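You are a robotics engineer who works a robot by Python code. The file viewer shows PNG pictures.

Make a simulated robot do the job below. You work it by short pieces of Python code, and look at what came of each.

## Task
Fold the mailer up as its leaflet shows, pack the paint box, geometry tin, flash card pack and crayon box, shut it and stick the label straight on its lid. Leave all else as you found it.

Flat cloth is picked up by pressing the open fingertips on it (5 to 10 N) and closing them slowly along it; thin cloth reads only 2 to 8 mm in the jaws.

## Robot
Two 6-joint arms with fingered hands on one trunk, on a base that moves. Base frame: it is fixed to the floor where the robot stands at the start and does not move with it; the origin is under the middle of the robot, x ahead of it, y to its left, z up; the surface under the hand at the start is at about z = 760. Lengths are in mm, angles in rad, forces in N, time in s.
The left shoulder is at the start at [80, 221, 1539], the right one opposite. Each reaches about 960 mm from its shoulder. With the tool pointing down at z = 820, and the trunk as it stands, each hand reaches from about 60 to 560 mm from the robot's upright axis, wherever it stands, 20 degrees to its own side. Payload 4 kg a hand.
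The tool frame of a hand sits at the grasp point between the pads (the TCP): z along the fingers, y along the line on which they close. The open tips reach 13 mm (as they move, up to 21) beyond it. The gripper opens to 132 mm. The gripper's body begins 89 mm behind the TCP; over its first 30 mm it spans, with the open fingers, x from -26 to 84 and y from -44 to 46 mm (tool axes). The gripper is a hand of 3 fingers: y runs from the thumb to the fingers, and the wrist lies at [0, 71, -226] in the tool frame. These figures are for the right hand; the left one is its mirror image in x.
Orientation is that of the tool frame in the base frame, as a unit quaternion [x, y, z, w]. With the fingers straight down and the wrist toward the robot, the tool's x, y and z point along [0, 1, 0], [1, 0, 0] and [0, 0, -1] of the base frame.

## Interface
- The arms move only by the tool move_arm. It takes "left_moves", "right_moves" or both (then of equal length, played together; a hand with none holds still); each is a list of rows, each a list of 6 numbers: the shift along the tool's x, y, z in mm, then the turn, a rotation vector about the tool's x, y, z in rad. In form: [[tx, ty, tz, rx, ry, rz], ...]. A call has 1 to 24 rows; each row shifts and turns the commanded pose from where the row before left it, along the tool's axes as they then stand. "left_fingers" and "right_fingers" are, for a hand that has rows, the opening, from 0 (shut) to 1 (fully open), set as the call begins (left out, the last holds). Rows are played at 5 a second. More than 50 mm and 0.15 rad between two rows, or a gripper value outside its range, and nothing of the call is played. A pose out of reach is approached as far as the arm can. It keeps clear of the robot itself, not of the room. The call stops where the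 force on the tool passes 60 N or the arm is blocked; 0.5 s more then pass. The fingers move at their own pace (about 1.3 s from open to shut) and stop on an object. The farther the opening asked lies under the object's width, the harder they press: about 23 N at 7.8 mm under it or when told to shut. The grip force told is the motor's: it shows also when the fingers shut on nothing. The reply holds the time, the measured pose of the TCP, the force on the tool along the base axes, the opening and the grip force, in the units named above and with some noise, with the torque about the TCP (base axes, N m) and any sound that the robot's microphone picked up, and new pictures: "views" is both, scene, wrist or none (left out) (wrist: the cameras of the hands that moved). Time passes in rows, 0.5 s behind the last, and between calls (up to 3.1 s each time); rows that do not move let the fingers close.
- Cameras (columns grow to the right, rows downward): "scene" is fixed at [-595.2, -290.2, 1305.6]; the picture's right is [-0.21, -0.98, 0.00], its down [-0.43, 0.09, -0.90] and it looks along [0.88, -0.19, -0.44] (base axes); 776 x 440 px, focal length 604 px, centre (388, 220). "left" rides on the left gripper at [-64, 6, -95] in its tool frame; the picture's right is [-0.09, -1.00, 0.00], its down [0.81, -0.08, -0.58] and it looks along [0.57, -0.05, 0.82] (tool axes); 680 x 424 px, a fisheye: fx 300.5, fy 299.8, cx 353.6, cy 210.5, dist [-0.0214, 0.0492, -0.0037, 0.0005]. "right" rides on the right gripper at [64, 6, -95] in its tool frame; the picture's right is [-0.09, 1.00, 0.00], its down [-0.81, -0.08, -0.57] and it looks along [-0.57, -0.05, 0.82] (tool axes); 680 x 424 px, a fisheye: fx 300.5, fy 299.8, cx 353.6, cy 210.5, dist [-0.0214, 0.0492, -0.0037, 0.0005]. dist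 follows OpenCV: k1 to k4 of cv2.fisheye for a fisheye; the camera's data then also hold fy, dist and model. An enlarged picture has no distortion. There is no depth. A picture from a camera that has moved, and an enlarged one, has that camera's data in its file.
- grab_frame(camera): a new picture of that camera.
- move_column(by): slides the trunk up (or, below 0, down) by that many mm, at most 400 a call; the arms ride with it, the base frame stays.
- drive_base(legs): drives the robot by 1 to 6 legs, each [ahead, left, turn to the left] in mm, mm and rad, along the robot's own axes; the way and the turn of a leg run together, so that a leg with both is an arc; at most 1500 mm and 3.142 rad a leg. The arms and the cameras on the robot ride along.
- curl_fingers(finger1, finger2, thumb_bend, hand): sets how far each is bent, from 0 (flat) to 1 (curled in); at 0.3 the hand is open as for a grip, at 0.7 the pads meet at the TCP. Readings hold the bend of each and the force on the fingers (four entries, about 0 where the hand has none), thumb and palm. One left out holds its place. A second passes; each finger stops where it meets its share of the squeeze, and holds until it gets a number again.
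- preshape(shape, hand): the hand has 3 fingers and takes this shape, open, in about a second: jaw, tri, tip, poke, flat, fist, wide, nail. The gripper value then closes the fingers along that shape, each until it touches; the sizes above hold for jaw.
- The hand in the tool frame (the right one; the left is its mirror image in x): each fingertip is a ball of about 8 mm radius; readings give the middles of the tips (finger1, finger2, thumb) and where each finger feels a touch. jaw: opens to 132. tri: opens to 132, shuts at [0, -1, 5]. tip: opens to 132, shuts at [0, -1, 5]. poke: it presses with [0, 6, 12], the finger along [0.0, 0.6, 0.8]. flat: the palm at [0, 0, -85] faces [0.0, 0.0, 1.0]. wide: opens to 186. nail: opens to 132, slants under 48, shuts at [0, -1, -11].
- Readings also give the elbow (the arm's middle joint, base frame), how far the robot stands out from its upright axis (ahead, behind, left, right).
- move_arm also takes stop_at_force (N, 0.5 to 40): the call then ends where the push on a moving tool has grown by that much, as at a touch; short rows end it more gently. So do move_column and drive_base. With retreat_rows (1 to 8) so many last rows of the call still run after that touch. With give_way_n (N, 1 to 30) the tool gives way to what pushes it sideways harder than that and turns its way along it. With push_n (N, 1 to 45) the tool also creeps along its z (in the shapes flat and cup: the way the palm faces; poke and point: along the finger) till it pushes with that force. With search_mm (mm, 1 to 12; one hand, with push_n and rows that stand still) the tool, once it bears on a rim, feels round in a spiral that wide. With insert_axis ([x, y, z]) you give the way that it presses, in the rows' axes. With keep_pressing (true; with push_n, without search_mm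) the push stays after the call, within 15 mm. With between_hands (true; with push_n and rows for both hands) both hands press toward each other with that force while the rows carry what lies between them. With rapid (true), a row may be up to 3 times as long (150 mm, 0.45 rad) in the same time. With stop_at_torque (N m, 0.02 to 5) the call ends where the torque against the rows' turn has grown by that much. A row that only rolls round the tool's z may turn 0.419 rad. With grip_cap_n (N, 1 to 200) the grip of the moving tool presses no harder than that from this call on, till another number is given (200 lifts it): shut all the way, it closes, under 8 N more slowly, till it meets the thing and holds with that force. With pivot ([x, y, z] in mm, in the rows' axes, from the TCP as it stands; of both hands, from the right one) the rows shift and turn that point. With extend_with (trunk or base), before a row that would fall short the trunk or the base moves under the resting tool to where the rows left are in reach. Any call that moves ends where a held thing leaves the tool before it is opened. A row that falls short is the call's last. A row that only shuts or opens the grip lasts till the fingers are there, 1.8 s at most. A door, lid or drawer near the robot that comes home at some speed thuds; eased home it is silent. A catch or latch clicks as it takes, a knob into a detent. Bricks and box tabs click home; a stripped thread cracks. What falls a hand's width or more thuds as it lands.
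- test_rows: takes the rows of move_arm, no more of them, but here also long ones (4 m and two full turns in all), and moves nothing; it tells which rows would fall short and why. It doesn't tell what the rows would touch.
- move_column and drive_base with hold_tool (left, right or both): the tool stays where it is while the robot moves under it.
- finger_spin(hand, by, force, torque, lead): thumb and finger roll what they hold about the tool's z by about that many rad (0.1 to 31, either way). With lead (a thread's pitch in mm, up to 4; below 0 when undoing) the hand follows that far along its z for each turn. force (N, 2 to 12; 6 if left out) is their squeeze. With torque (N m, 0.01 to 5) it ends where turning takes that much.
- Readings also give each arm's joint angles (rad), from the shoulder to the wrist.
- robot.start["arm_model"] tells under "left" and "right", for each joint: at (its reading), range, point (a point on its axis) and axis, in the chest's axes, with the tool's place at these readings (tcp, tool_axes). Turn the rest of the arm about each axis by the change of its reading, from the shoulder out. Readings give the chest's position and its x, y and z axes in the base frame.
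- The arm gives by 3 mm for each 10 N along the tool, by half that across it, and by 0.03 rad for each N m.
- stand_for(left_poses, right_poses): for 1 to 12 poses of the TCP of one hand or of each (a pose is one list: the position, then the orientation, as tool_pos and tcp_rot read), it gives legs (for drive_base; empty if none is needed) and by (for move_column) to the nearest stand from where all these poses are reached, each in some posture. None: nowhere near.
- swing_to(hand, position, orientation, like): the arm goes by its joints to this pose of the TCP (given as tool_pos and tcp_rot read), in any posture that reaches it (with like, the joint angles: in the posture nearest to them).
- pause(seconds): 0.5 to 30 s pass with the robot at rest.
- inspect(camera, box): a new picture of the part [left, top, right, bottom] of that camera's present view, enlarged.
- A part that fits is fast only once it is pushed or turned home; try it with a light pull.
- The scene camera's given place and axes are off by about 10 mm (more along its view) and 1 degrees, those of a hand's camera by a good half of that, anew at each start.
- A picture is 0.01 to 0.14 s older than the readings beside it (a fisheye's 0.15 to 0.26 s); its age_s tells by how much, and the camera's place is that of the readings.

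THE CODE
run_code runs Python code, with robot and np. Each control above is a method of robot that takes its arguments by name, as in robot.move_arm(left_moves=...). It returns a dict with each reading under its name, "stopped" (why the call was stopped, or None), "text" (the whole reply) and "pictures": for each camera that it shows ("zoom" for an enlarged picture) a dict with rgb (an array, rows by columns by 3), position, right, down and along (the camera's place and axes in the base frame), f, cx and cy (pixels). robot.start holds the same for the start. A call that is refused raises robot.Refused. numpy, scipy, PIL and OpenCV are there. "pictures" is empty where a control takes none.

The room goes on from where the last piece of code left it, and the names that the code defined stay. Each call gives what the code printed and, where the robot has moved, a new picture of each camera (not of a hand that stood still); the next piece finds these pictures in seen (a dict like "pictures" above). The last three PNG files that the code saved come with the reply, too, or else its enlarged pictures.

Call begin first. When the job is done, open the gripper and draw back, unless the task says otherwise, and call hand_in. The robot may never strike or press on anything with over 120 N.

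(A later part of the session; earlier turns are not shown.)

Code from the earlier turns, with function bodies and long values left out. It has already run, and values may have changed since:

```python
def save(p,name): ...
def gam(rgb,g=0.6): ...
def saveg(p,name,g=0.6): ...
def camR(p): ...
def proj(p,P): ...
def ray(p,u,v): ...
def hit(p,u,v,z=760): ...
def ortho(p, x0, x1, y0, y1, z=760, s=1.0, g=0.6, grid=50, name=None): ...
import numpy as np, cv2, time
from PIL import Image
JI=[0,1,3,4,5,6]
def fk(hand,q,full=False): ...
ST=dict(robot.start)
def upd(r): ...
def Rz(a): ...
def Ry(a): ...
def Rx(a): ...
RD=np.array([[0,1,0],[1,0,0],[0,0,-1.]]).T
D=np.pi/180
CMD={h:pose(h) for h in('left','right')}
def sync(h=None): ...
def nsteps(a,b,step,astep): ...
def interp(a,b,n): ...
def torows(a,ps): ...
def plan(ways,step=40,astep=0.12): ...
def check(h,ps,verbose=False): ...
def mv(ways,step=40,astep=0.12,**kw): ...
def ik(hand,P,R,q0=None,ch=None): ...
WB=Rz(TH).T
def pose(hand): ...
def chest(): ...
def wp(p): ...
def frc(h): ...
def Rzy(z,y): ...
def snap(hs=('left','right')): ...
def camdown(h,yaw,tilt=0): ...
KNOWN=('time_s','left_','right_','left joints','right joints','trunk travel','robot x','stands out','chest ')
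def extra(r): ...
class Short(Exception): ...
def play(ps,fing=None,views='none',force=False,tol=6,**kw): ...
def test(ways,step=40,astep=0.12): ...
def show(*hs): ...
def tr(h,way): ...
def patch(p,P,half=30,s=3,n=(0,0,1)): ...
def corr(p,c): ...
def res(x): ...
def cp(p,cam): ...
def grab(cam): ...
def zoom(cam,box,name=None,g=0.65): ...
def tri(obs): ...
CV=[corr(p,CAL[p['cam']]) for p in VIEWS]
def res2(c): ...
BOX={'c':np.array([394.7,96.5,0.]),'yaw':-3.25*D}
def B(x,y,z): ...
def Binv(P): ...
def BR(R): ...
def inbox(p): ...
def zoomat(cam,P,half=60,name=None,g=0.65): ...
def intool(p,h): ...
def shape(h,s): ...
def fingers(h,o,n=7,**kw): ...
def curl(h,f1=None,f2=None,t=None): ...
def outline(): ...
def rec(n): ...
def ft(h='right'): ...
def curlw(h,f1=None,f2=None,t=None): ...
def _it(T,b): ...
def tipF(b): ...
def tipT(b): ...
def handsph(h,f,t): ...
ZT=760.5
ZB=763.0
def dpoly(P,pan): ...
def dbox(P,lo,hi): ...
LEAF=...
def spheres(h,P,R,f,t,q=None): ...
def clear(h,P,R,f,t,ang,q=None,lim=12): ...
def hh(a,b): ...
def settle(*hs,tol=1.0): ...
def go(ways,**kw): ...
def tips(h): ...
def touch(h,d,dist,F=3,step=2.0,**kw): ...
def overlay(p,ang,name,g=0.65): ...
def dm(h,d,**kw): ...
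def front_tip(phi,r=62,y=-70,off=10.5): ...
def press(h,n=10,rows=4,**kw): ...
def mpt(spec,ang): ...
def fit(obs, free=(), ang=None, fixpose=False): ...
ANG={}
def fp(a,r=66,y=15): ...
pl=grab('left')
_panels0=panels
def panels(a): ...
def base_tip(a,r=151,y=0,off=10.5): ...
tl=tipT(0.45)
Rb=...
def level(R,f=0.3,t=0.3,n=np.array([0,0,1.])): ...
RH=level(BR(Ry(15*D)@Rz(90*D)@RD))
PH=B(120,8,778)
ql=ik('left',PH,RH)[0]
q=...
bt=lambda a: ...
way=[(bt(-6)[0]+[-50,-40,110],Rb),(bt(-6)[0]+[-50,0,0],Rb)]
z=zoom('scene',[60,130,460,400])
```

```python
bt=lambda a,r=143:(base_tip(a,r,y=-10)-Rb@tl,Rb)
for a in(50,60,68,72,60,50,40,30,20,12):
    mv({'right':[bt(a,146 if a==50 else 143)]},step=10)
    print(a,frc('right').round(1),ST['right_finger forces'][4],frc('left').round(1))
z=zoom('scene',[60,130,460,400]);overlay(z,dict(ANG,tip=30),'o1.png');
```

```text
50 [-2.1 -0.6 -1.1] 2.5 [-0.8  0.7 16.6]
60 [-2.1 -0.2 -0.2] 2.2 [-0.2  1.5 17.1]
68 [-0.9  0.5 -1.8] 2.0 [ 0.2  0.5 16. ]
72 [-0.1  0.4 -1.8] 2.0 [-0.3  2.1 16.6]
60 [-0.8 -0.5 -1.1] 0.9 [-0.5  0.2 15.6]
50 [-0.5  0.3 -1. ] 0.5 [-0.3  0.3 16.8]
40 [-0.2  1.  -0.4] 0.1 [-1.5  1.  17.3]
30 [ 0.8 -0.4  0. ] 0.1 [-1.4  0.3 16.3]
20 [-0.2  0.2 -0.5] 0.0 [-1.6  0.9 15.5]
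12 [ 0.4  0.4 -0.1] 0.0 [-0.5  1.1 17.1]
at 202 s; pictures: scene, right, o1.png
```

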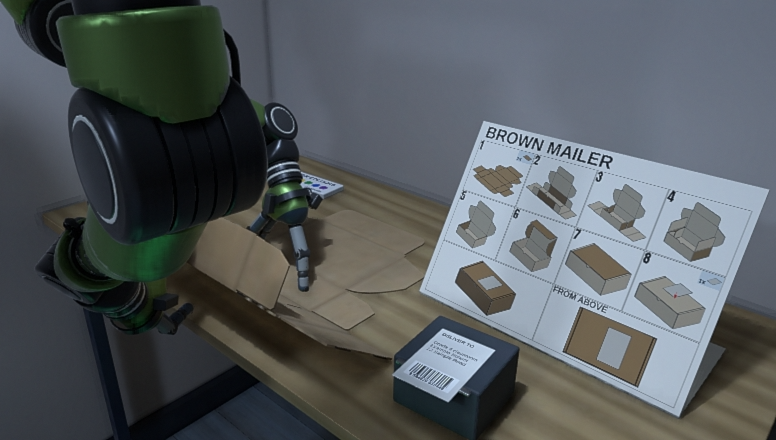

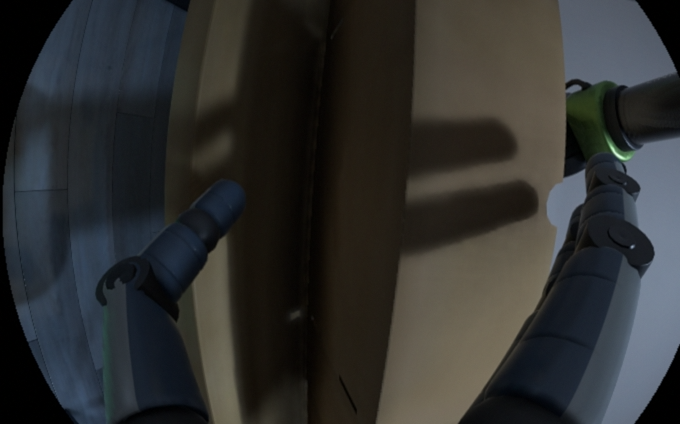

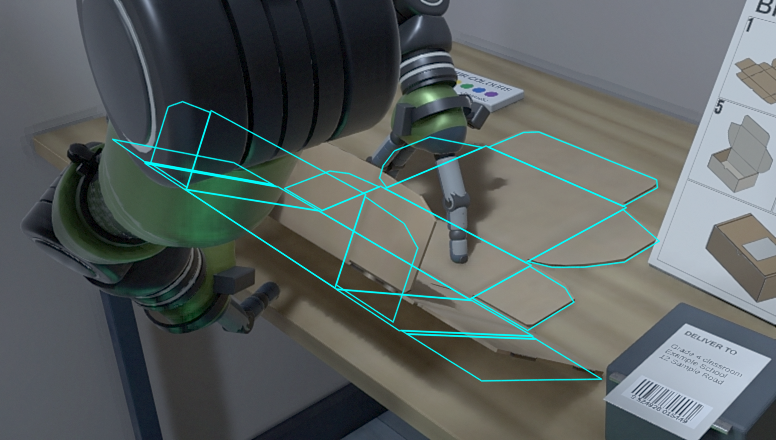

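```python
lib=r'''
_HS={}
_handsph0=handsph
def handsph(h,f,t):
    k=(h,str(f),t)
    if k not in _HS:
        n,c,r=_handsph0(h,f,t);_HS[k]=(n,c,r)
    return _HS[k]
def elbow_d(h,q):
    e=fk(h,q,True)[2][2]
    return np.hypot(max(0,e[0]+85),max(0,abs(e[1])-95))
def iks(h,P,R,ch=None):
    best=None
    for q6 in(0,1.6,-1.6):
        q0=np.array([0,0,0,1.4,0,-1.3,q6]);q,e,m=ik(h,P,R,q0,ch)
        if e<1 and q[5]<0.3 and(best is None or m>best[2]): best=(q,e,m)
        if best is not None: break
    return best
def mind(h,P,R,f,t,pans,q=None,skip=()):
    n,c,r=spheres(h,P,R,f,t,q);cb=(c-BOX['c'])@Rz(BOX['yaw']);best=(99,'','')
    ds={}
    for pn in pans:
        for k,v in pn.items():
            d=dpoly(cb,v)-r;ds[k]=np.minimum(ds[k],d) if k in ds else d
    ds['TABLE']=dbox(c,[271,-640,730],[885,660,ZT])-r;ds['LEAF']=dpoly(c,LEAF)-r;ds['DISP']=dbox(c,[315,-385,760],[472,-245,840])-r
    ds['WALL']=np.minimum(885-c[:,0],655-c[:,1])-r
    for k,d in ds.items():
        for parts,ks in skip:
            if k in ks or ks=='*': d=np.where(np.isin(n,parts),99,d)
        i=d.argmin()
        if d[i]<best[0]: best=(round(float(d[i]),1),str(n[i]),k)
    return best
def ori(az,tilt,roll):
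    # tool z leans by tilt toward azimuth az (box frame); roll 0: fingers on the upper/leading side
    return BR(Rz(az*D)@Ry(-tilt*D)@Rz(roll*D)@RD)
'''
open('lib11.py','w').write(lib);exec(lib)
t0=time.time()
sw=[panels(dict(ANG,back=a,lid=8)) for a in(60,90,105,115,125,134)]
sw=[sw[0]]+[{k:v for k,v in p.items() if k in('back','lid','tuck','dustR','earBR')} for p in sw[1:]]
out=[]
for x,y in((-20,-105),(-20,-145)):
  for az in(60,75,90):
    for tilt in(35,45,55):
      for roll in(0,-45,-90,-135,45,90):
        R=ori(az,tilt,roll)
        tp=np.array([[12,9,5],[-12,9,5],[0,-9,4.]])@R.T;low=tp[tp[:,2].argmin()]
        P=B(x,y,ZB+8)-low;s=iks('right',P,R)
        if s is None or elbow_d('right',s[0])<128: continue
        m=mind('right',P,R,.69,.69,sw,s[0],[(('ftip','ttip','fmid','tmid'),('base','sideR','TABLE'))])
        out.append((m,x,y,az,tilt,roll,round(s[2],2),round(elbow_d('right',s[0]))))
for o in sorted(out,reverse=True)[:14]: print(o)
print(time.time()-t0)
```

```text
((1.3, 'tprox', 'earBR'), -20, -145, 75, 55, 90, np.float64(0.73), 142)
((1.1, 'tprox', 'sideR'), -20, -145, 90, 55, 45, np.float64(0.42), 146)
((1.1, 'tprox', 'sideR'), -20, -145, 75, 55, 45, np.float64(0.72), 159)
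((0.4, 'cam', 'dustR'), -20, -145, 60, 55, -135, np.float64(0.37), 185)
((-2.9, 'tprox', 'earBR'), -20, -145, 75, 45, 90, np.float64(0.72), 162)
((-3.5, 'fprox', 'earFR'), -20, -145, 60, 55, 90, np.float64(0.32), 189)
((-5.2, 'palm', 'dustR'), -20, -145, 60, 45, 45, np.float64(0.7), 213)
((-5.3, 'palm', 'dustR'), -20, -145, 60, 45, 90, np.float64(0.69), 207)
((-6.0, 'palm', 'dustR'), -20, -145, 90, 45, 45, np.float64(0.76), 162)
((-6.9, 'tprox', 'sideR'), -20, -145, 75, 55, 0, np.float64(0.81), 156)
((-6.9, 'tprox', 'sideR'), -20, -145, 60, 55, 0, np.float64(0.74), 164)
((-7.9, 'palm', 'dustR'), -20, -145, 75, 45, 45, np.float64(0.72), 183)
((-8.3, 'tprox', 'earBR'), -20, -145, 90, 55, 90, np.float64(0.86), 149)
((-8.9, 'fprox', 'earFR'), -20, -145, 60, 55, 45, np.float64(0.68), 202)
2.523169994354248
at 202 s; pictures: none, as the robot has not moved
```

```python
out=[]
for f in(0.0,0.3):
  for x,yt in((-15,-112),(-15,-135),(10,-112),(10,-140)):
    for yaw in(-20,0,20):
      for tilt in(0,15,30,40):
        R=level(BR(Rz(yaw*D)@Ry(-tilt*D)@Rz(-90*D)@RD),f,f)
        P=B(x,yt,ZB+8)-R@tipT(f);s=iks('right',P,R)
        if s is None or elbow_d('right',s[0])<128: continue
        m=mind('right',P,R,f,f,sw,s[0],[(('ftip','ttip'),('base','sideR','inR','stripR','TABLE'))])
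        out.append((m,f,x,yt,yaw,tilt,round(s[2],2),round(elbow_d('right',s[0])),Binv(P+R@tipF(f)).round(0)))
for o in sorted(out,key=lambda o:-o[0][0])[:10]: print(o)
def lid_tip(a,r,y,lid=8,off=10.5):
    o,ex,ey,_=panels({'back':a,'lid':lid})['lid'];m=np.cross(ex,ey)*-1
    if m@np.array([-np.sin((a+lid)*D),0,np.cos((a+lid)*D)])<0: m=-m
    return B(*(o+ex*y+ey*(r-83)-off*m))
out=[]
for r_,y_ in((250,92),):
  for t in(0.3,0.45):
    for az in(-60,-75,-90,-105):
      for tilt in(60,75,90):
        for roll in(-30,0,30):
          R=ori(az,tilt,roll);w=(99,);mm=9;ed=999;q=None
          for a in(30,60,90,110,132):
            P=lid_tip(a,r_,y_)-R@tipT(t);s=iks('left',P,R) if q is None else ik('left',P,R,q)
            if s is None or s[1]>1: w=(-99,a);break
            q=s[0];mm=min(mm,s[2]);ed=min(ed,elbow_d('left',q))
            w=min(w,mind('left',P,R,0,t,[panels(dict(ANG,back=a,lid=8))],q,[(('ttip',),('lid','tuck'))]))
          out.append((w,t,az,tilt,roll,round(mm,2),round(ed)))
for o in sorted(out,key=lambda o:-o[0][0])[:25]: print(o)
```

```text
((1.5, 'palm', 'dustR'), 0.0, 10, -140, -20, 0, np.float64(0.8), 146, array([ -60., -334.,  771.]))
((-3.1, 'palm', 'earFR'), 0.0, -15, -135, 0, 40, np.float64(0.65), 152, array([ -21., -341.,  779.]))
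((-3.3, 'cam', 'dustR'), 0.0, -15, -112, 20, 40, np.float64(0.78), 137, array([  49., -308.,  779.]))
((-4.2, 'palm', 'earFR'), 0.0, -15, -135, -20, 30, np.float64(0.02), 233, array([ -89., -327.,  777.]))
((-4.3, 'ftip', 'DISP'), 0.0, -15, -135, 20, 0, np.float64(0.6), 197, array([  55., -329.,  771.]))
((-4.4, 'ftip', 'DISP'), 0.0, -15, -135, 20, 15, np.float64(0.76), 162, array([  55., -329.,  774.]))
((-4.8, 'ftip', 'DISP'), 0.0, -15, -135, 20, 30, np.float64(0.81), 137, array([  52., -330.,  777.]))
((-5.0, 'palm', 'dustR'), 0.0, 10, -112, 20, 40, np.float64(0.83), 147, array([  74., -308.,  779.]))
((-5.1, 'ftip', 'DISP'), 0.0, -15, -135, 0, 30, np.float64(0.67), 140, array([ -18., -341.,  777.]))
((-5.4, 'cam', 'dustR'), 0.3, -15, -135, 20, 40, np.float64(0.7), 131, array([  30., -277.,  779.]))
((-0.2, 'tmid', 'tuck'), 0.45, -90, 75, -30, np.float64(0.12), 83)
((-1.3, 'tmid', 'tuck'), 0.45, -105, 60, -30, np.float64(0.11), 46)
((-3.7, 'tmid', 'tuck'), 0.45, -75, 75, -30, np.float64(0.13), 54)
((-4.3, 'tmid', 'tuck'), 0.45, -90, 60, -30, np.float64(0.2), 33)
((-4.7, 'tmid', 'tuck'), 0.45, -75, 90, -30, np.float64(0.09), 90)
((-5.2, 'tmid', 'tuck'), 0.45, -90, 60, 0, np.float64(0.04), 52)
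((-5.4, 'tmid', 'tuck'), 0.45, -75, 75, 0, np.float64(0.14), 69)
((-7.2, 'tmid', 'tuck'), 0.3, -105, 75, -30, np.float64(0.06), 85)
((-7.4, 'tmid', 'tuck'), 0.45, -75, 60, -30, np.float64(0.28), 33)
((-8.2, 'tmid', 'tuck'), 0.45, -75, 60, 0, np.float64(0.13), 19)
((-8.7, 'tmid', 'tuck'), 0.3, -60, 60, 0, np.float64(0.18), 0)
((-8.8, 'tmid', 'lid'), 0.45, -60, 75, -30, np.float64(0.08), 27)
((-9.1, 'tmid', 'tuck'), 0.3, -75, 60, 0, np.float64(0.08), 20)
((-9.3, 'tmid', 'tuck'), 0.3, -75, 60, -30, np.float64(0.24), 23)
((-9.4, 'tmid', 'tuck'), 0.3, -75, 90, -30, np.float64(0.02), 85)
((-9.5, 'tmid', 'tuck'), 0.3, -75, 75, 0, np.float64(0.09), 61)
((-9.8, 'tmid', 'tuck'), 0.3, -90, 60, -30, np.float64(0.2), 24)
((-9.9, 'tmid', 'tuck'), 0.3, -60, 75, 0, np.float64(0.23), 49)
((-9.9, 'tmid', 'tuck'), 0.3, -90, 75, -30, np.float64(0.11), 81)
((-9.9, 'tmid', 'tuck'), 0.45, -60, 60, 0, np.float64(0.23), 2)
((-9.9, 'tmid', 'lid'), 0.45, -60, 75, 0, np.float64(0.26), 52)
((-10.1, 'tmid', 'tuck'), 0.3, -60, 75, -30, np.float64(0.03), 15)
((-10.1, 'tmid', 'tuck'), 0.3, -60, 90, 0, np.float64(0.03), 78)
((-10.1, 'tmid', 'tuck'), 0.3, -105, 60, -30, np.float64(0.1), 31)
((-10.2, 'tmid', 'tuck'), 0.3, -75, 75, -30, np.float64(0.11), 43)
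at 202 s; pictures: none, as the robot has not moved
```

```python
L0w=cp(robot.start['pictures']['left'],'left')
a=ortho(L0w,-900,500,-700,800,z=0,s=0.6,grid=100,g=0.5)
b=ortho(CV[8],-900,500,-700,800,z=0,s=0.6,grid=100,g=0.5)
Image.fromarray(a).save('o1.png');Image.fromarray(b).save('o2.png')
```

```text
at 202 s; pictures: o1.png, o2.png
```

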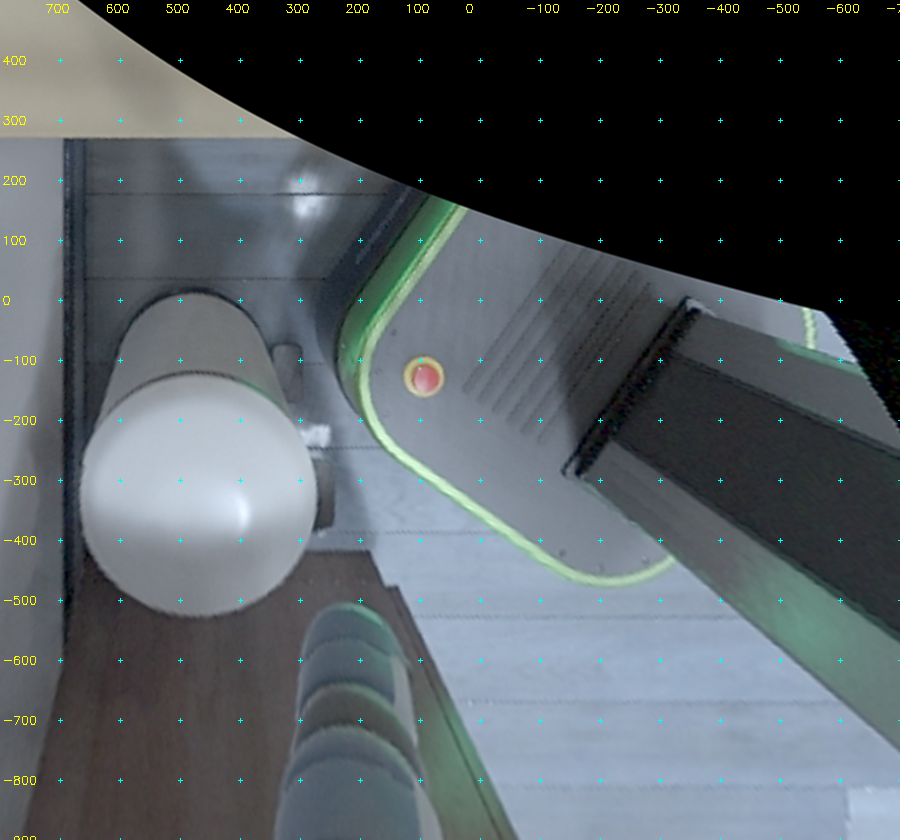

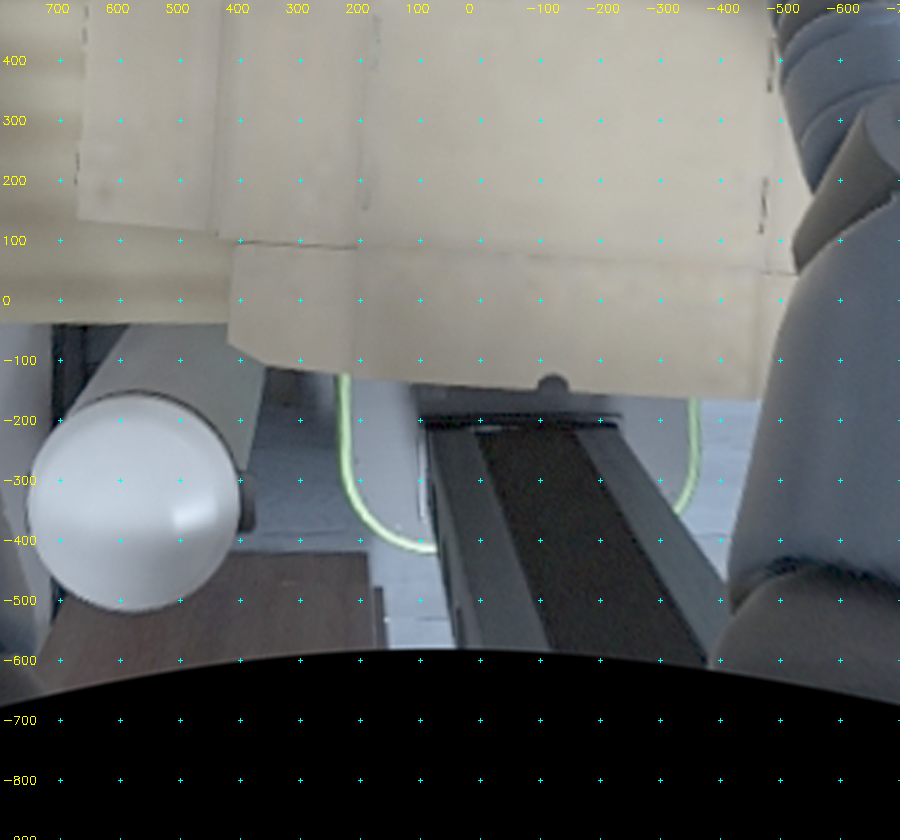

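```python
sync()
wl=[(pose('left')[0]+[12,0,50],None),(B(170,60,900),Ry(-10*D)@Rz(90*D)@RD),([520,250,980],Ry(-35*D)@Rz(90*D)@RD)]
wr=[(CMD['right'][0]+[-25,-30,0],None),(CMD['right'][0]+[-25,-120,120],Rz(25*D)@Ry(-55*D)@RD),([330,-130,1000],Rz(0*D)@Ry(-45*D)@RD)]
print(tr('left',wl),tr('right',wr))
mv({'left':wl},tol=15);mv({'right':wr},tol=15)
r=upd(robot.drive_base(legs=[[-85,25,-0.008]]));sync();extra(r);print(r['stopped'],r['robot x, y, heading'],WB@np.r_[r['robot x, y, heading'][:2],0])
show()
```

```text
ok ok
  ! stops so far: 1
  ! stopped in leg 1: the robot was blocked (the scanner: something stands in the base's way); the commanded pose is now the measured one
stopped in leg 1: the robot was blocked (the scanner: something stands in the base's way); the commanded pose is now the measured one [-20.0, 44.2, -0.943] [-47.587   9.442   0.   ]
left P [476.2 261.5 974.9] z [ 0.57 -0.   -0.82] y [0.01 1.   0.  ] F [-0.6  0.4  0. ] open 131.6 grip 0.1 ff [0.0, 0.0, 0.0, 0.1, 0.1, 0.0] q [ 0.29 -0.14  1.82  0.85 -1.42  1.02]
right P [ 284.6 -119.  1000.2] z [ 0.71 -0.   -0.71] y [ 0.71 -0.    0.71] F [ 0.1  0.2 -1. ] open 136.7 grip 0.1 ff [0.0, 0.0, 0.0, 0.0, 0.0, 0.0] q [-0.56 -0.6   2.29 -0.05 -1.61  0.57]
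at 211 s; pictures: scene, right, left
```

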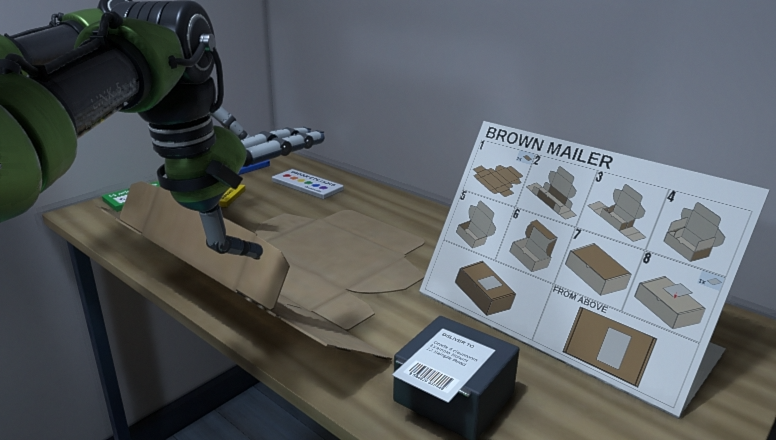

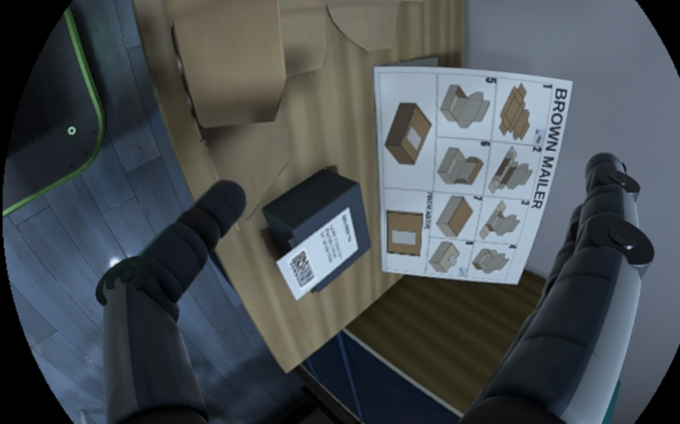

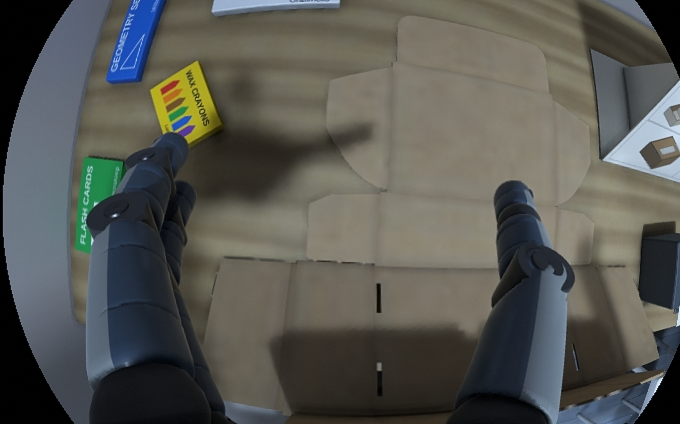

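```python
pl=grab('left');ANG['tip']=37
overlay(pl,ANG,'o1.png')
Rt=BR(Rz(10*D)@Ry(-35*D)@RD);tl=tipT(0.45)
def sp(a,r=105,y=-240): return (base_tip(a,r,y,-10)-Rt@tl,Rt)
for a in(50,37,20,0):
    P=sp(a)[0];s=iks('right',P,Rt);print(a,elbow_d('right',s[0]),clear('right',P,Rt,0,.45,dict(ANG,tip=min(a,37)),s[0]))
way=[(sp(50)[0]+[0,0,60],Rt),sp(50),sp(37),sp(20),sp(2)]
print(tr('right',way))
```

```text
50 171.58797348323048 {}
37 166.5936340217309 {('cam', 'earFR'): 11.0, ('ttip', 'inR'): 0.0, ('tprox', 'inR'): 3.0, ('tmid', 'inR'): 2.0}
20 164.50967507788903 {('cam', 'earFR'): 7.0, ('ttip', 'inR'): 1.0, ('tmid', 'inR'): 8.0}
0 166.4198237256427 {('ttip', 'inR'): 0.0, ('ttip', 'TABLE'): 3.0}
ok
at 211 s; pictures: scene, o1.png
```

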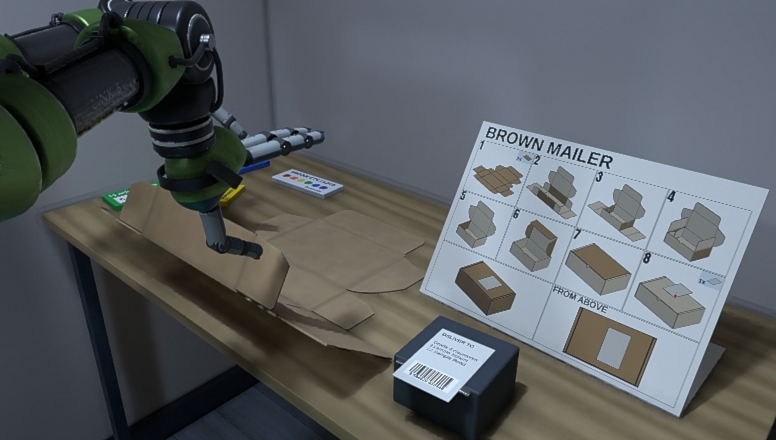

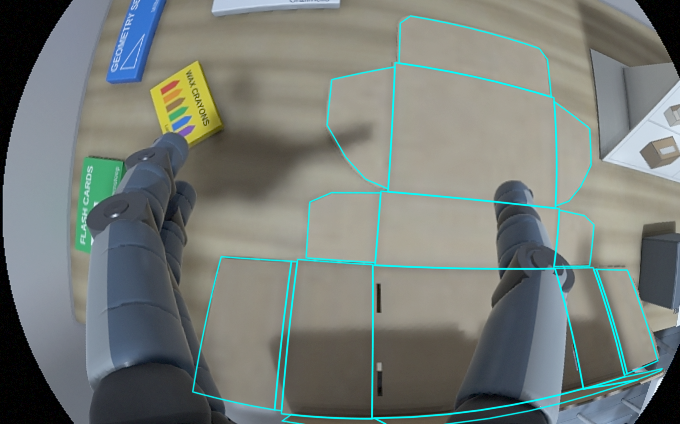

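```python
mv({'left':[([480,380,990],None)]},tol=15)
way=[(sp(52,y=-255)[0]+[0,0,70],Rt),sp(52,y=-255)]
go({'right':way})
mv({'right':[sp(a,y=-255) for a in(40,30,20,10,2)]},step=8);show('right')
ANG['tip']=0;ANG['back']=33
z=zoom('scene',[60,110,480,420]);overlay(z,ANG,'o1.png');
```

```text
! stops so far: 1
  ! stops so far: 1
  ! stops so far: 1
  ! stops so far: 1
  ! stops so far: 1
right P [ 336.1 -155.8  805.9] z [ 0.56  0.09 -0.82] y [0.81 0.14 0.57] F [-0.2  0.1 -0.4] open 136.5 grip 0.0 ff [0.0, 0.0, 0.0, 0.0, 0.0, 0.1] q [-0.16 -0.32  1.59 -0.   -1.36  0.  ]
at 219 s; pictures: scene, right, left, o1.png
```

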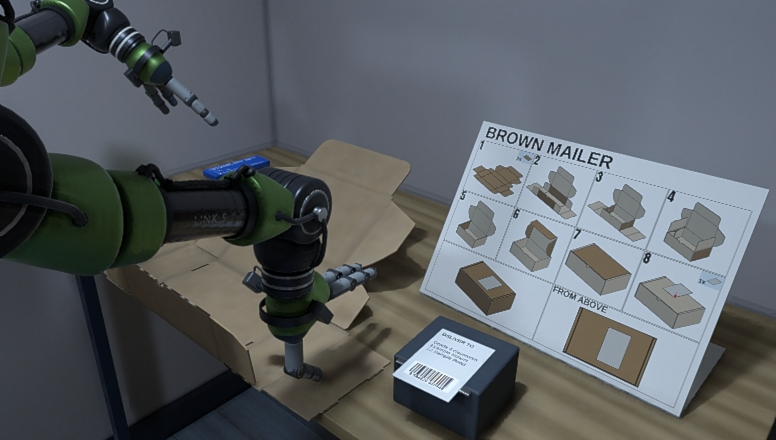

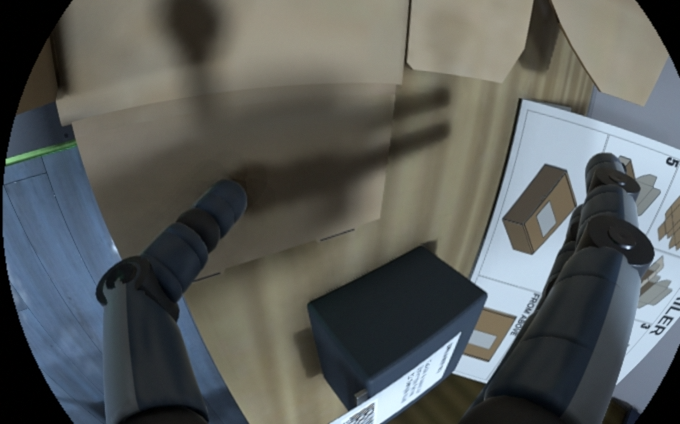

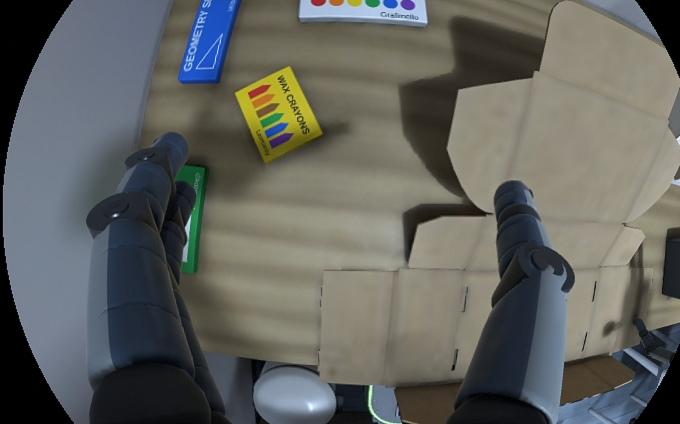

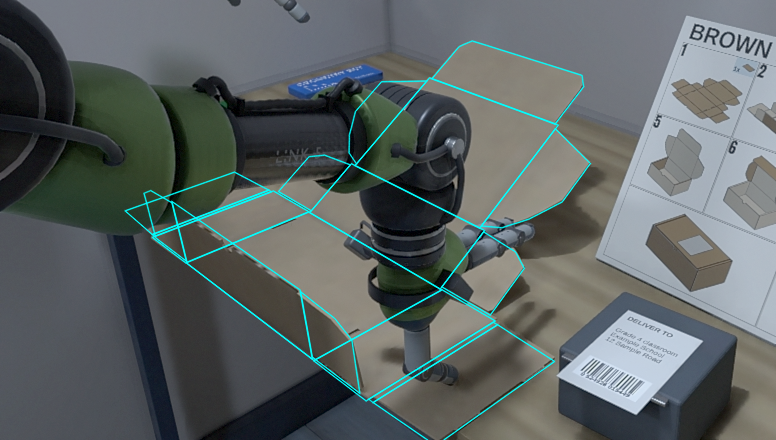

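```python
KNOWN=KNOWN+('stops so far',)
dm('right',[0,-10,110],tol=14)
shape('right','jaw')
Rp=level(Ry(-45*D)@Rz(-90*D)@RD,n=np.array([-1.,0,0]))
def pushpose(uw,v,z=790): 
    t=Rp@tipT(0.3);return (np.array([uw-9-t[0],v,z]),Rp)
way=[([250,-120,900],Rz(-45*D)@Ry(-0*D)@RD if False else ori(10,40,-45)),(pushpose(215,92)[0]+[0,-60,110],Rp),pushpose(215,92),pushpose(326,92)]
print(tr('right',way))
ps=plan({'right':way[:3]})['right'];q=np.array(ST['right_joint angles']);pn=[panels(ANG)]
for P,R in ps[::2]:
    q=ik('right',P,R,q)[0];print(mind('right',P,R,.3,.3,pn,q),round(elbow_d('right',q)),end=' ')
```

```text
row 12/19 joint 6 at its end (1 is at the shoulder) 9.0 P[206.  10. 900.] q[-1.4  -0.54  1.85 -0.7  -0.63  3.  ]
(62.0, 'ttip', 'earFR') 144 (33.4, 'ttip', 'earFR') 141 (21.5, 'ttip', 'earFR') 145 (30.1, 'ttip', 'earFR') 155 (32.1, 'ttip', 'front') 235 (36.5, 'ttip', 'front') 303 (41.5, 'ttip', 'front') 323 (47.6, 'ttip', 'front') 294 (22.4, 'ftip', 'front') 262 (22.8, 'ftip', 'front') 231
at 221 s; pictures: scene, right
```

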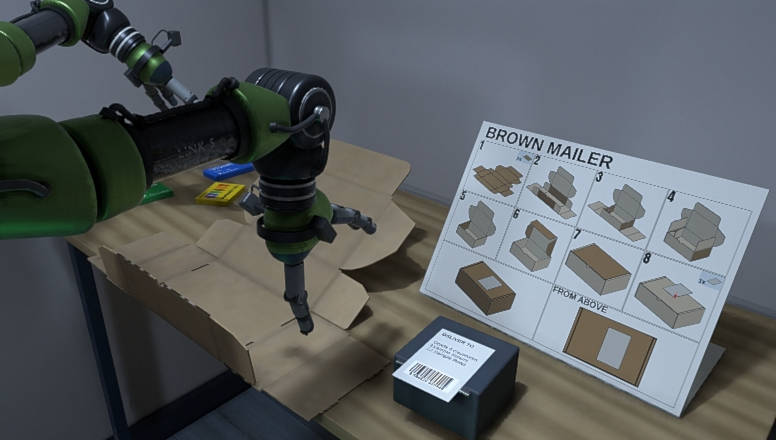

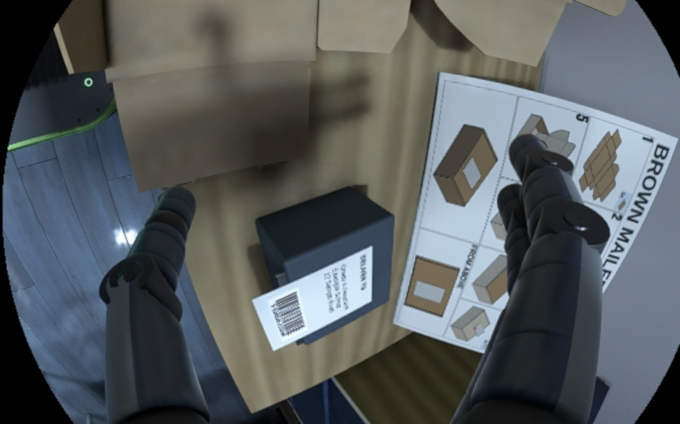

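```python
def pathchk(h,way,f,t,A=None,skip=(),other=None):
    ps=plan({h:way},25,0.12)[h];q=np.array(ST[h+'_joint angles']);pn=[panels(ANG if A is None else A)];w=(99,);ed=999;mm=9;hd=(999,);er=0
    o='left' if h=='right' else 'right';b=ST[o+'_bend']
    so=spheres(o,*pose(o),min(b[0],.72),min(b[2],.72),np.array(ST[o+'_joint angles']))
    for i,(P,R) in enumerate(ps):
        q,e,m=ik(h,P,R,q);er=max(er,e);mm=min(mm,m);ed=min(ed,elbow_d(h,q))
        w=min(w,mind(h,P,R,f,t,pn,q,skip)+('%d/%d'%(i+1,len(ps)),));hd=min(hd,hh(spheres(h,P,R,f,t,q),so))
    t_=tr(h,way)
    print(h,'clear',w,'other',hd,'elbow',round(ed),'margin',round(mm,2),'err',round(er),t_)
    return t_=='ok' and er<3
Rp=level(Ry(-30*D)@Rz(90*D)@RD,n=np.array([-1.,0,0]))
way=[([290,-80,930],ori(0,35,45)),(pushpose(205,92)[0]+[0,-20,130],Rp),pushpose(205,92),pushpose(232,92)]
if pathchk('right',way,.3,.3) and tr('right',way+[pushpose(326,92)])=='ok':
    go({'right':way});mv({'right':[pushpose(326,92)]},step=6,tol=12);show('right');dm('right',[-25,0,0],tol=12)
BOX['c'][0]=409
pl=grab('left');overlay(pl,ANG,'o1.png');
```

```text
right clear (6.6, 'ttip', 'front', '22/22') other (9, 'wrist', 'arm') elbow 159 margin 0.0 err 10 row 10/15 joint 5 at its end (1 is at the shoulder) 32.0 P[205.  47. 922.] q[-1.36 -0.23  1.78 -0.54 -2.01 -0.04]
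at 221 s; pictures: scene, o1.png
```

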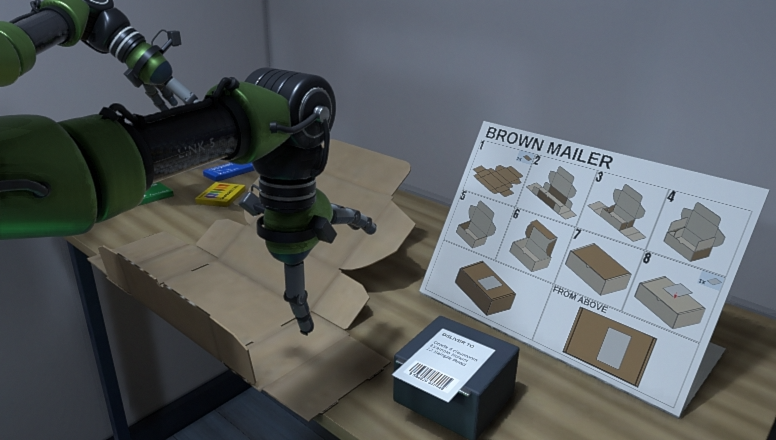

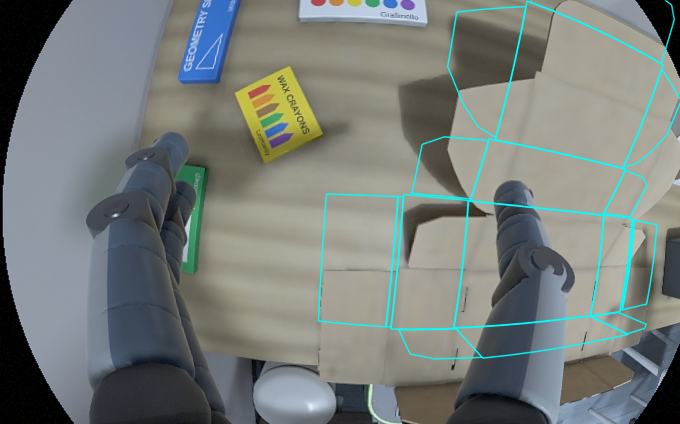

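```python
BOX['c'][0]=322.8
Rp=level(Ry(-15*D)@Rz(-90*D)@RD,n=np.array([-1.,0,0]))
way=[([300,-130,950],ori(0,30,-45)),(pushpose(215,92)[0]+[20,-60,130],Rp),(pushpose(210,92)[0]+[0,0,100],Rp),pushpose(210,92),pushpose(232,92)]
if pathchk('right',way,.3,.3) and tr('right',way+[pushpose(326,92)])=='ok':
    go({'right':way});mv({'right':[pushpose(326,92)]},step=6,tol=12);show('right');dm('right',[-25,0,0],tol=12)
    BOX['c'][0]=409
pl=grab('left');overlay(pl,ANG,'o1.png');
```

```text
right clear (5.4, 'ftip', 'front', '24/24') other (38, 'wrist', 'arm') elbow 144 margin 0.15 err 0 ok
  ! stopped in row 16 (right hand): the force on the tool passed its limit at 61 N (the readings are from after the stop); the commanded pose is now the measured one
STOP: stopped in row 16 (right hand): the force on the tool passed its limit at 61 N (the readings are from after the stop); the commanded pose is now the measured one
right P [266.9  89.9 788.1] z [ 0.18 -0.25 -0.95] y [ 0.05 -0.96  0.27] F [-4.9  2.5  2. ] open 131.6 grip 0.0 ff [0.0, 0.0, 0.1, 0.0, 5.8, 0.0] q [-0.97 -0.01  1.27  0.2  -0.84  2.31]
at 232 s; hardest force stop 61 N; pictures: scene, right, o1.png
```

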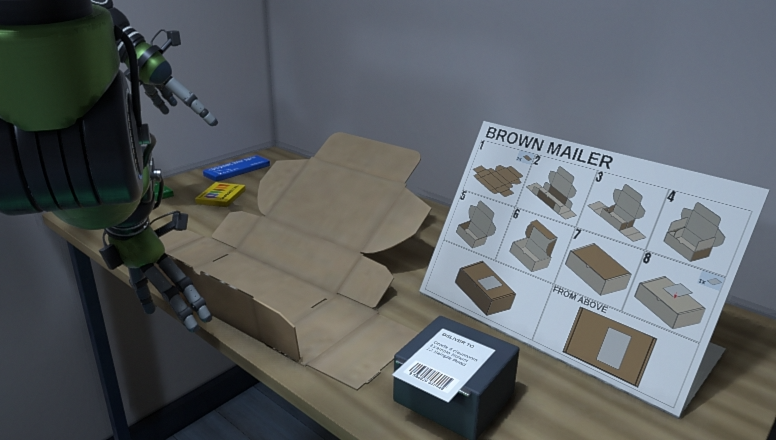

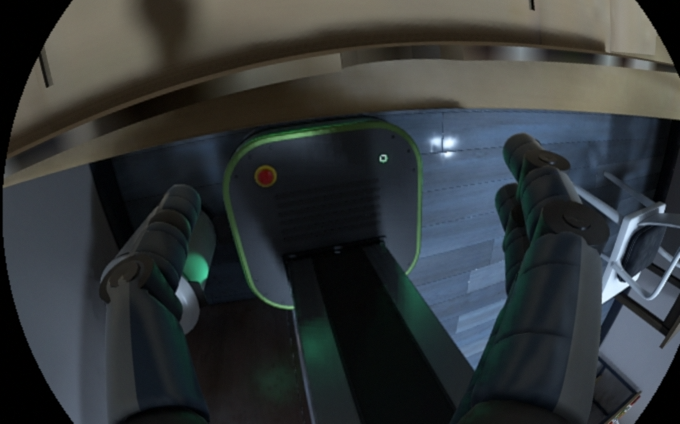

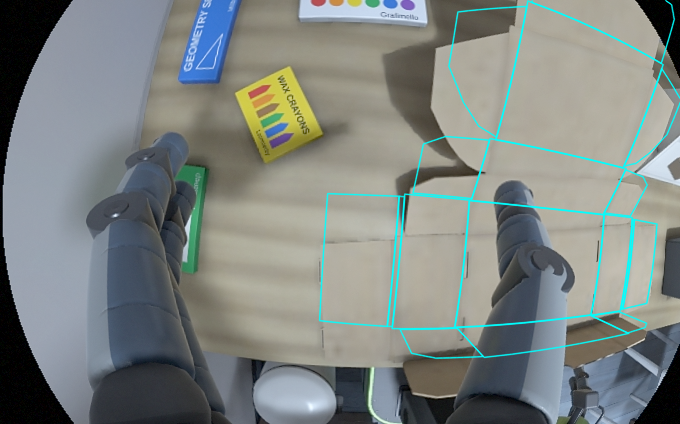

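```python
show('right');ft();print(tips('right'))
z=zoom('scene',[100,110,480,420]);BOX['c'][0]=370;overlay(z,ANG,'o1.png');
```

```text
right P [241.9  89.7 788.4] z [ 0.18 -0.27 -0.95] y [ 0.02 -0.96  0.28] F [ 0.1  0.3 -0.5] open 130.8 grip 0.1 ff [0.0, 0.1, 0.0, 0.0, 0.0, 0.0] q [-1.04 -0.05  1.31  0.13 -0.83  2.45]
[[12.0, 74.2, 5.0], [-11.9, 73.4, 4.9], [0.0, -73.7, 3.9]] [0.3, 0.3, 0.31] [0.0, 0.1, 0.0, 0.0, 0.0, 0.0] 0.1
[[256.061  17.962 806.461]
 [232.529  17.108 802.296]
 [241.212 159.398 764.094]]
at 232 s; pictures: o1.png
```

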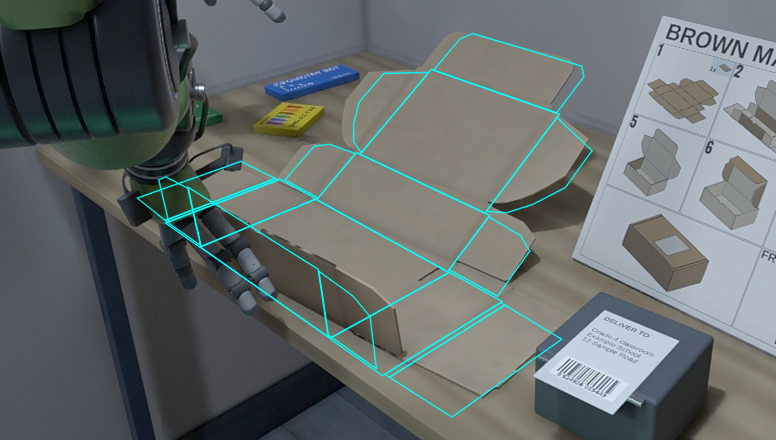

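```python
fit([(z,(43.5,-122.5,ZB),(429,275)),(z,('earFR',3,77),(401,356)),(z,('earBR',3,77),(504,290)),(z,('lid',-118.5,159),(552,112)),(z,('lid',118.5,159),(421,72)),(pl,(43.5,122.5,ZB),(467,264)),(pl,(43.5,-122.5,ZB),(598,251)),(pl,('inL',76.5,83),(320,243))],['back'])
def yawlevel(R,f=0.3,t=0.3):
    from scipy.optimize import brentq
    g=lambda a:max((Rz(a)@R@(tipF(f)+[x,0,0]))[0] for x in(12,-12))-(Rz(a)@R@tipT(t))[0]
    return Rz(brentq(g,-0.5,0.5))@R
Rp=yawlevel(Ry(-15*D)@Rz(-90*D)@RD);print(Rp@tipT(.3),Rp@(tipF(.3)+[12,0,0]))
way=[(pushpose(250,92,800)[0],Rp),pushpose(275,92),pushpose(327,92)]
if pathchk('right',way,.3,.3,A=None,skip=[(('ftip','ttip','fmid','tmid','fprox','tprox','palm'),('front','base'))]):
    go({'right':way[:1]});mv({'right':way[1:]},step=5,stop_at_force=8);show('right');dm('right',[-25,0,0],tol=12)
    BOX['c']=np.array([410.,92,0]);BOX['yaw']=0
pl=grab('left');overlay(pl,ANG,'o1.png');
```

```text
box [376.7  92. ] 4.3 {'back': 30.1} res [1.5 3.4 7.1 4.3 0.6 2.1 2.5 0.7]
[ 6.978 74.682 -3.864] [  6.978 -74.789  -1.724]
right clear (13.1, 'ftip', 'TABLE', '7/8') other (130, 'wrist', 'arm') elbow 204 margin 0.55 err 0 ok
right P [311.5  93.2 788.6] z [ 0.25 -0.02 -0.97] y [-0.08 -1.   -0.  ] F [0.1 0.9 0.2] open 130.7 grip 0.0 ff [0.1, 0.0, 0.1, 0.0, 0.3, 0.1] q [-0.83 -0.09  1.3   0.46 -0.56  2.09]
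at 239 s; pictures: scene, right, o1.png
```

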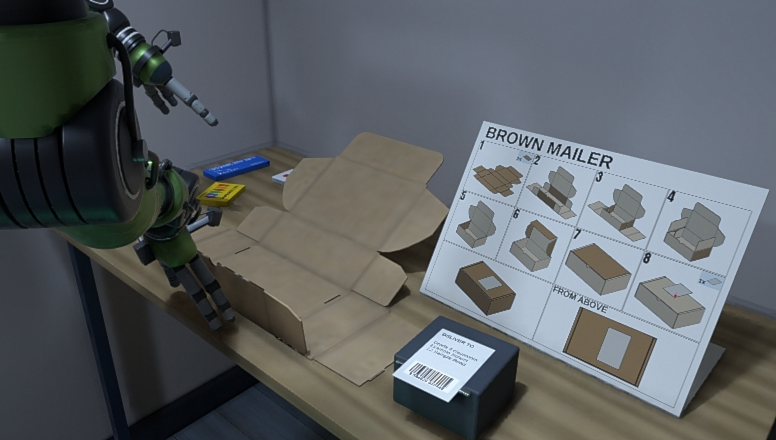

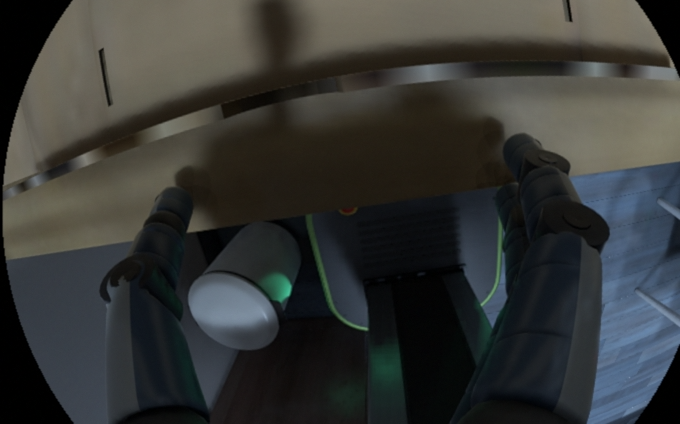

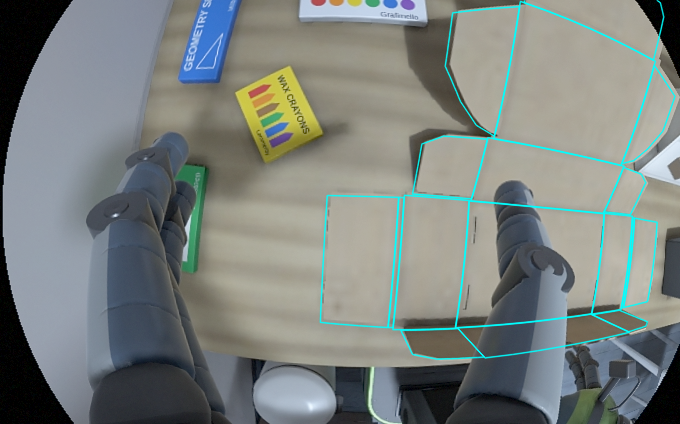

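```python
ANG['back']=30
out=[];t0=time.time()
PN={a:[panels(dict(ANG,back=a,lid=l))] for a,l in((30,0),(55,6),(85,8),(110,8),(132,8))}
for r_,y_ in((175,95),(215,95)):
  for t in(0.0,0.3):
    for az in(-75,-90,-110):
      for tilt in(55,70,82):
        for roll in(60,90,120):
          R=ori(az,tilt,roll);w=(99,);mm=9;ed=999;q=None
          for a in PN:
            P=lid_tip(a,r_,y_,0 if a==30 else 8)-R@tipT(t);s=iks('left',P,R) if q is None else ik('left',P,R,q)
            if s is None or s[1]>1: w=(-99,a);break
            q=s[0];mm=min(mm,s[2]);ed=min(ed,elbow_d('left',q))
            w=min(w,mind('left',P,R,0.3,t,PN[a],q,[(('ttip',),('lid',))])+(a,))
          if ed>125: out.append((w,r_,t,az,tilt,roll,round(mm,2),round(ed)))
for o in sorted(out,key=lambda o:-o[0][0])[:12]: print(o)
out=[]
sw=[panels(dict(ANG,back=a,lid=8)) for a in(30,60,90,105,115,125,133)]
sw=[sw[0]]+[{k:v for k,v in p.items() if k in('back','lid','tuck','dustR','earBR')} for p in sw[1:]]
for f in(0.3,0.45):
  for x,y in((0,-225),(0,-245),(0,-265)):
    for az in(90,):
      for tilt in(0,10,20,30):
       for roll in(-90,-75,-105):
        R=level(ori(az,tilt,roll),f,f)
        P=B(x,y,ZB+8)-R@tipT(f)+R@[0,tipT(f)[1],0]*[1,1,0];s=iks('right',P,R)
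        if s is None or elbow_d('right',s[0])<128: continue
        m=mind('right',P,R,f,f,sw,s[0],[(('ftip','ttip'),('base','sideR','inR','stripR','TABLE'))])
        out.append((m,f,x,y,az,tilt,roll,round(s[2],2),round(elbow_d('right',s[0]))))
for o in sorted(out,key=lambda o:-o[0][0])[:10]: print(o)
print(time.time()-t0)
```

```text
((-99, 30), 175, 0.0, -75, 55, 60, 9, 999)
((-99, 30), 175, 0.0, -75, 55, 90, 9, 999)
((-99, 30), 175, 0.0, -75, 55, 120, 9, 999)
((-99, 30), 175, 0.0, -75, 70, 60, 9, 999)
((-99, 30), 175, 0.0, -75, 70, 90, 9, 999)
((-99, 30), 175, 0.0, -75, 70, 120, 9, 999)
((-99, 30), 175, 0.0, -75, 82, 60, 9, 999)
((-99, 30), 175, 0.0, -75, 82, 90, 9, 999)
((-99, 30), 175, 0.0, -75, 82, 120, 9, 999)
((-99, 30), 175, 0.0, -90, 55, 60, 9, 999)
((-99, 30), 175, 0.0, -90, 55, 90, 9, 999)
((-99, 30), 175, 0.0, -90, 55, 120, 9, 999)
((16.4, 'fmid', 'inR'), 0.3, 0, -265, 90, 20, -75, np.float64(0.32), 384)
((16.3, 'fmid', 'inR'), 0.3, 0, -265, 90, 20, -90, np.float64(0.28), 359)
((15.9, 'fprox', 'DISP'), 0.3, 0, -265, 90, 20, -105, np.float64(0.28), 329)
((14.9, 'fmid', 'inR'), 0.3, 0, -245, 90, 30, -90, np.float64(0.34), 381)
((14.2, 'fmid', 'inR'), 0.45, 0, -265, 90, 20, -75, np.float64(0.31), 376)
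((14.2, 'fmid', 'inR'), 0.45, 0, -265, 90, 20, -105, np.float64(0.29), 323)
((14.1, 'fmid', 'inR'), 0.45, 0, -265, 90, 20, -90, np.float64(0.28), 352)
((13.3, 'fmid', 'inR'), 0.45, 0, -245, 90, 30, -105, np.float64(0.33), 317)
((13.1, 'fmid', 'inR'), 0.45, 0, -245, 90, 30, -90, np.float64(0.33), 368)
((11.7, 'ttip', 'earFR'), 0.3, 0, -245, 90, 30, -105, np.float64(0.32), 326)
12.57219672203064
at 239 s; pictures: none, as the robot has not moved
```

```python
def chz(dz):
    c,C=chest();return (c+[0,0,dz],C)
_sph0=spheres
CHZ=[0]
def spheres(h,P,R,f,t,q=None):
    n,c,r=_sph0(h,P,R,f,t,q)
    if q is not None and CHZ[0]: c=c.copy();c[-6:,2]+=CHZ[0]
    return n,c,r
t0=time.time()
for dz in(0,-150):
  CHZ[0]=dz;out=[]
  for r_,y_ in((190,98),(250,92)):
    for t in(0.0,0.3,0.45):
      for az in(-45,-70,-95):
        for tilt in(55,70,85):
          for roll in(-90,-60,-30,0,30,60,90):
            R=ori(az,tilt,roll);w=(99,);mm=9;ed=999;q=None
            for a in PN:
                P=lid_tip(a,r_,y_,0 if a==30 else 8)-R@tipT(t);s=iks('left',P,R,chz(dz)) if q is None else ik('left',P,R,q,chz(dz))
                if s is None or s[1]>1: w=(-99,a);break
                q=s[0];mm=min(mm,s[2]);ed=min(ed,elbow_d('left',q))
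                w=min(w,mind('left',P,R,0.0,t,PN[a],q,[(('ttip',),('lid','tuck'))])+(a,))
                if w[0]<-8: break
            if ed>125 and w[0]>-8: out.append((w,r_,t,az,tilt,roll,round(mm,2),round(ed)))
  print(dz,len(out))
  for o in sorted(out,key=lambda o:-o[0][0])[:10]: print(o)
CHZ[0]=0;print(time.time()-t0)
```

```text
0 0
-150 2
((-6.5, 'tmid', 'tuck', 30), 250, 0.0, -45, 85, 30, np.float64(0.01), 126)
((-7.0, 'tmid', 'tuck', 85), 250, 0.0, -95, 85, -30, np.float64(0.0), 135)
44.89979290962219
at 239 s; pictures: none, as the robot has not moved
```

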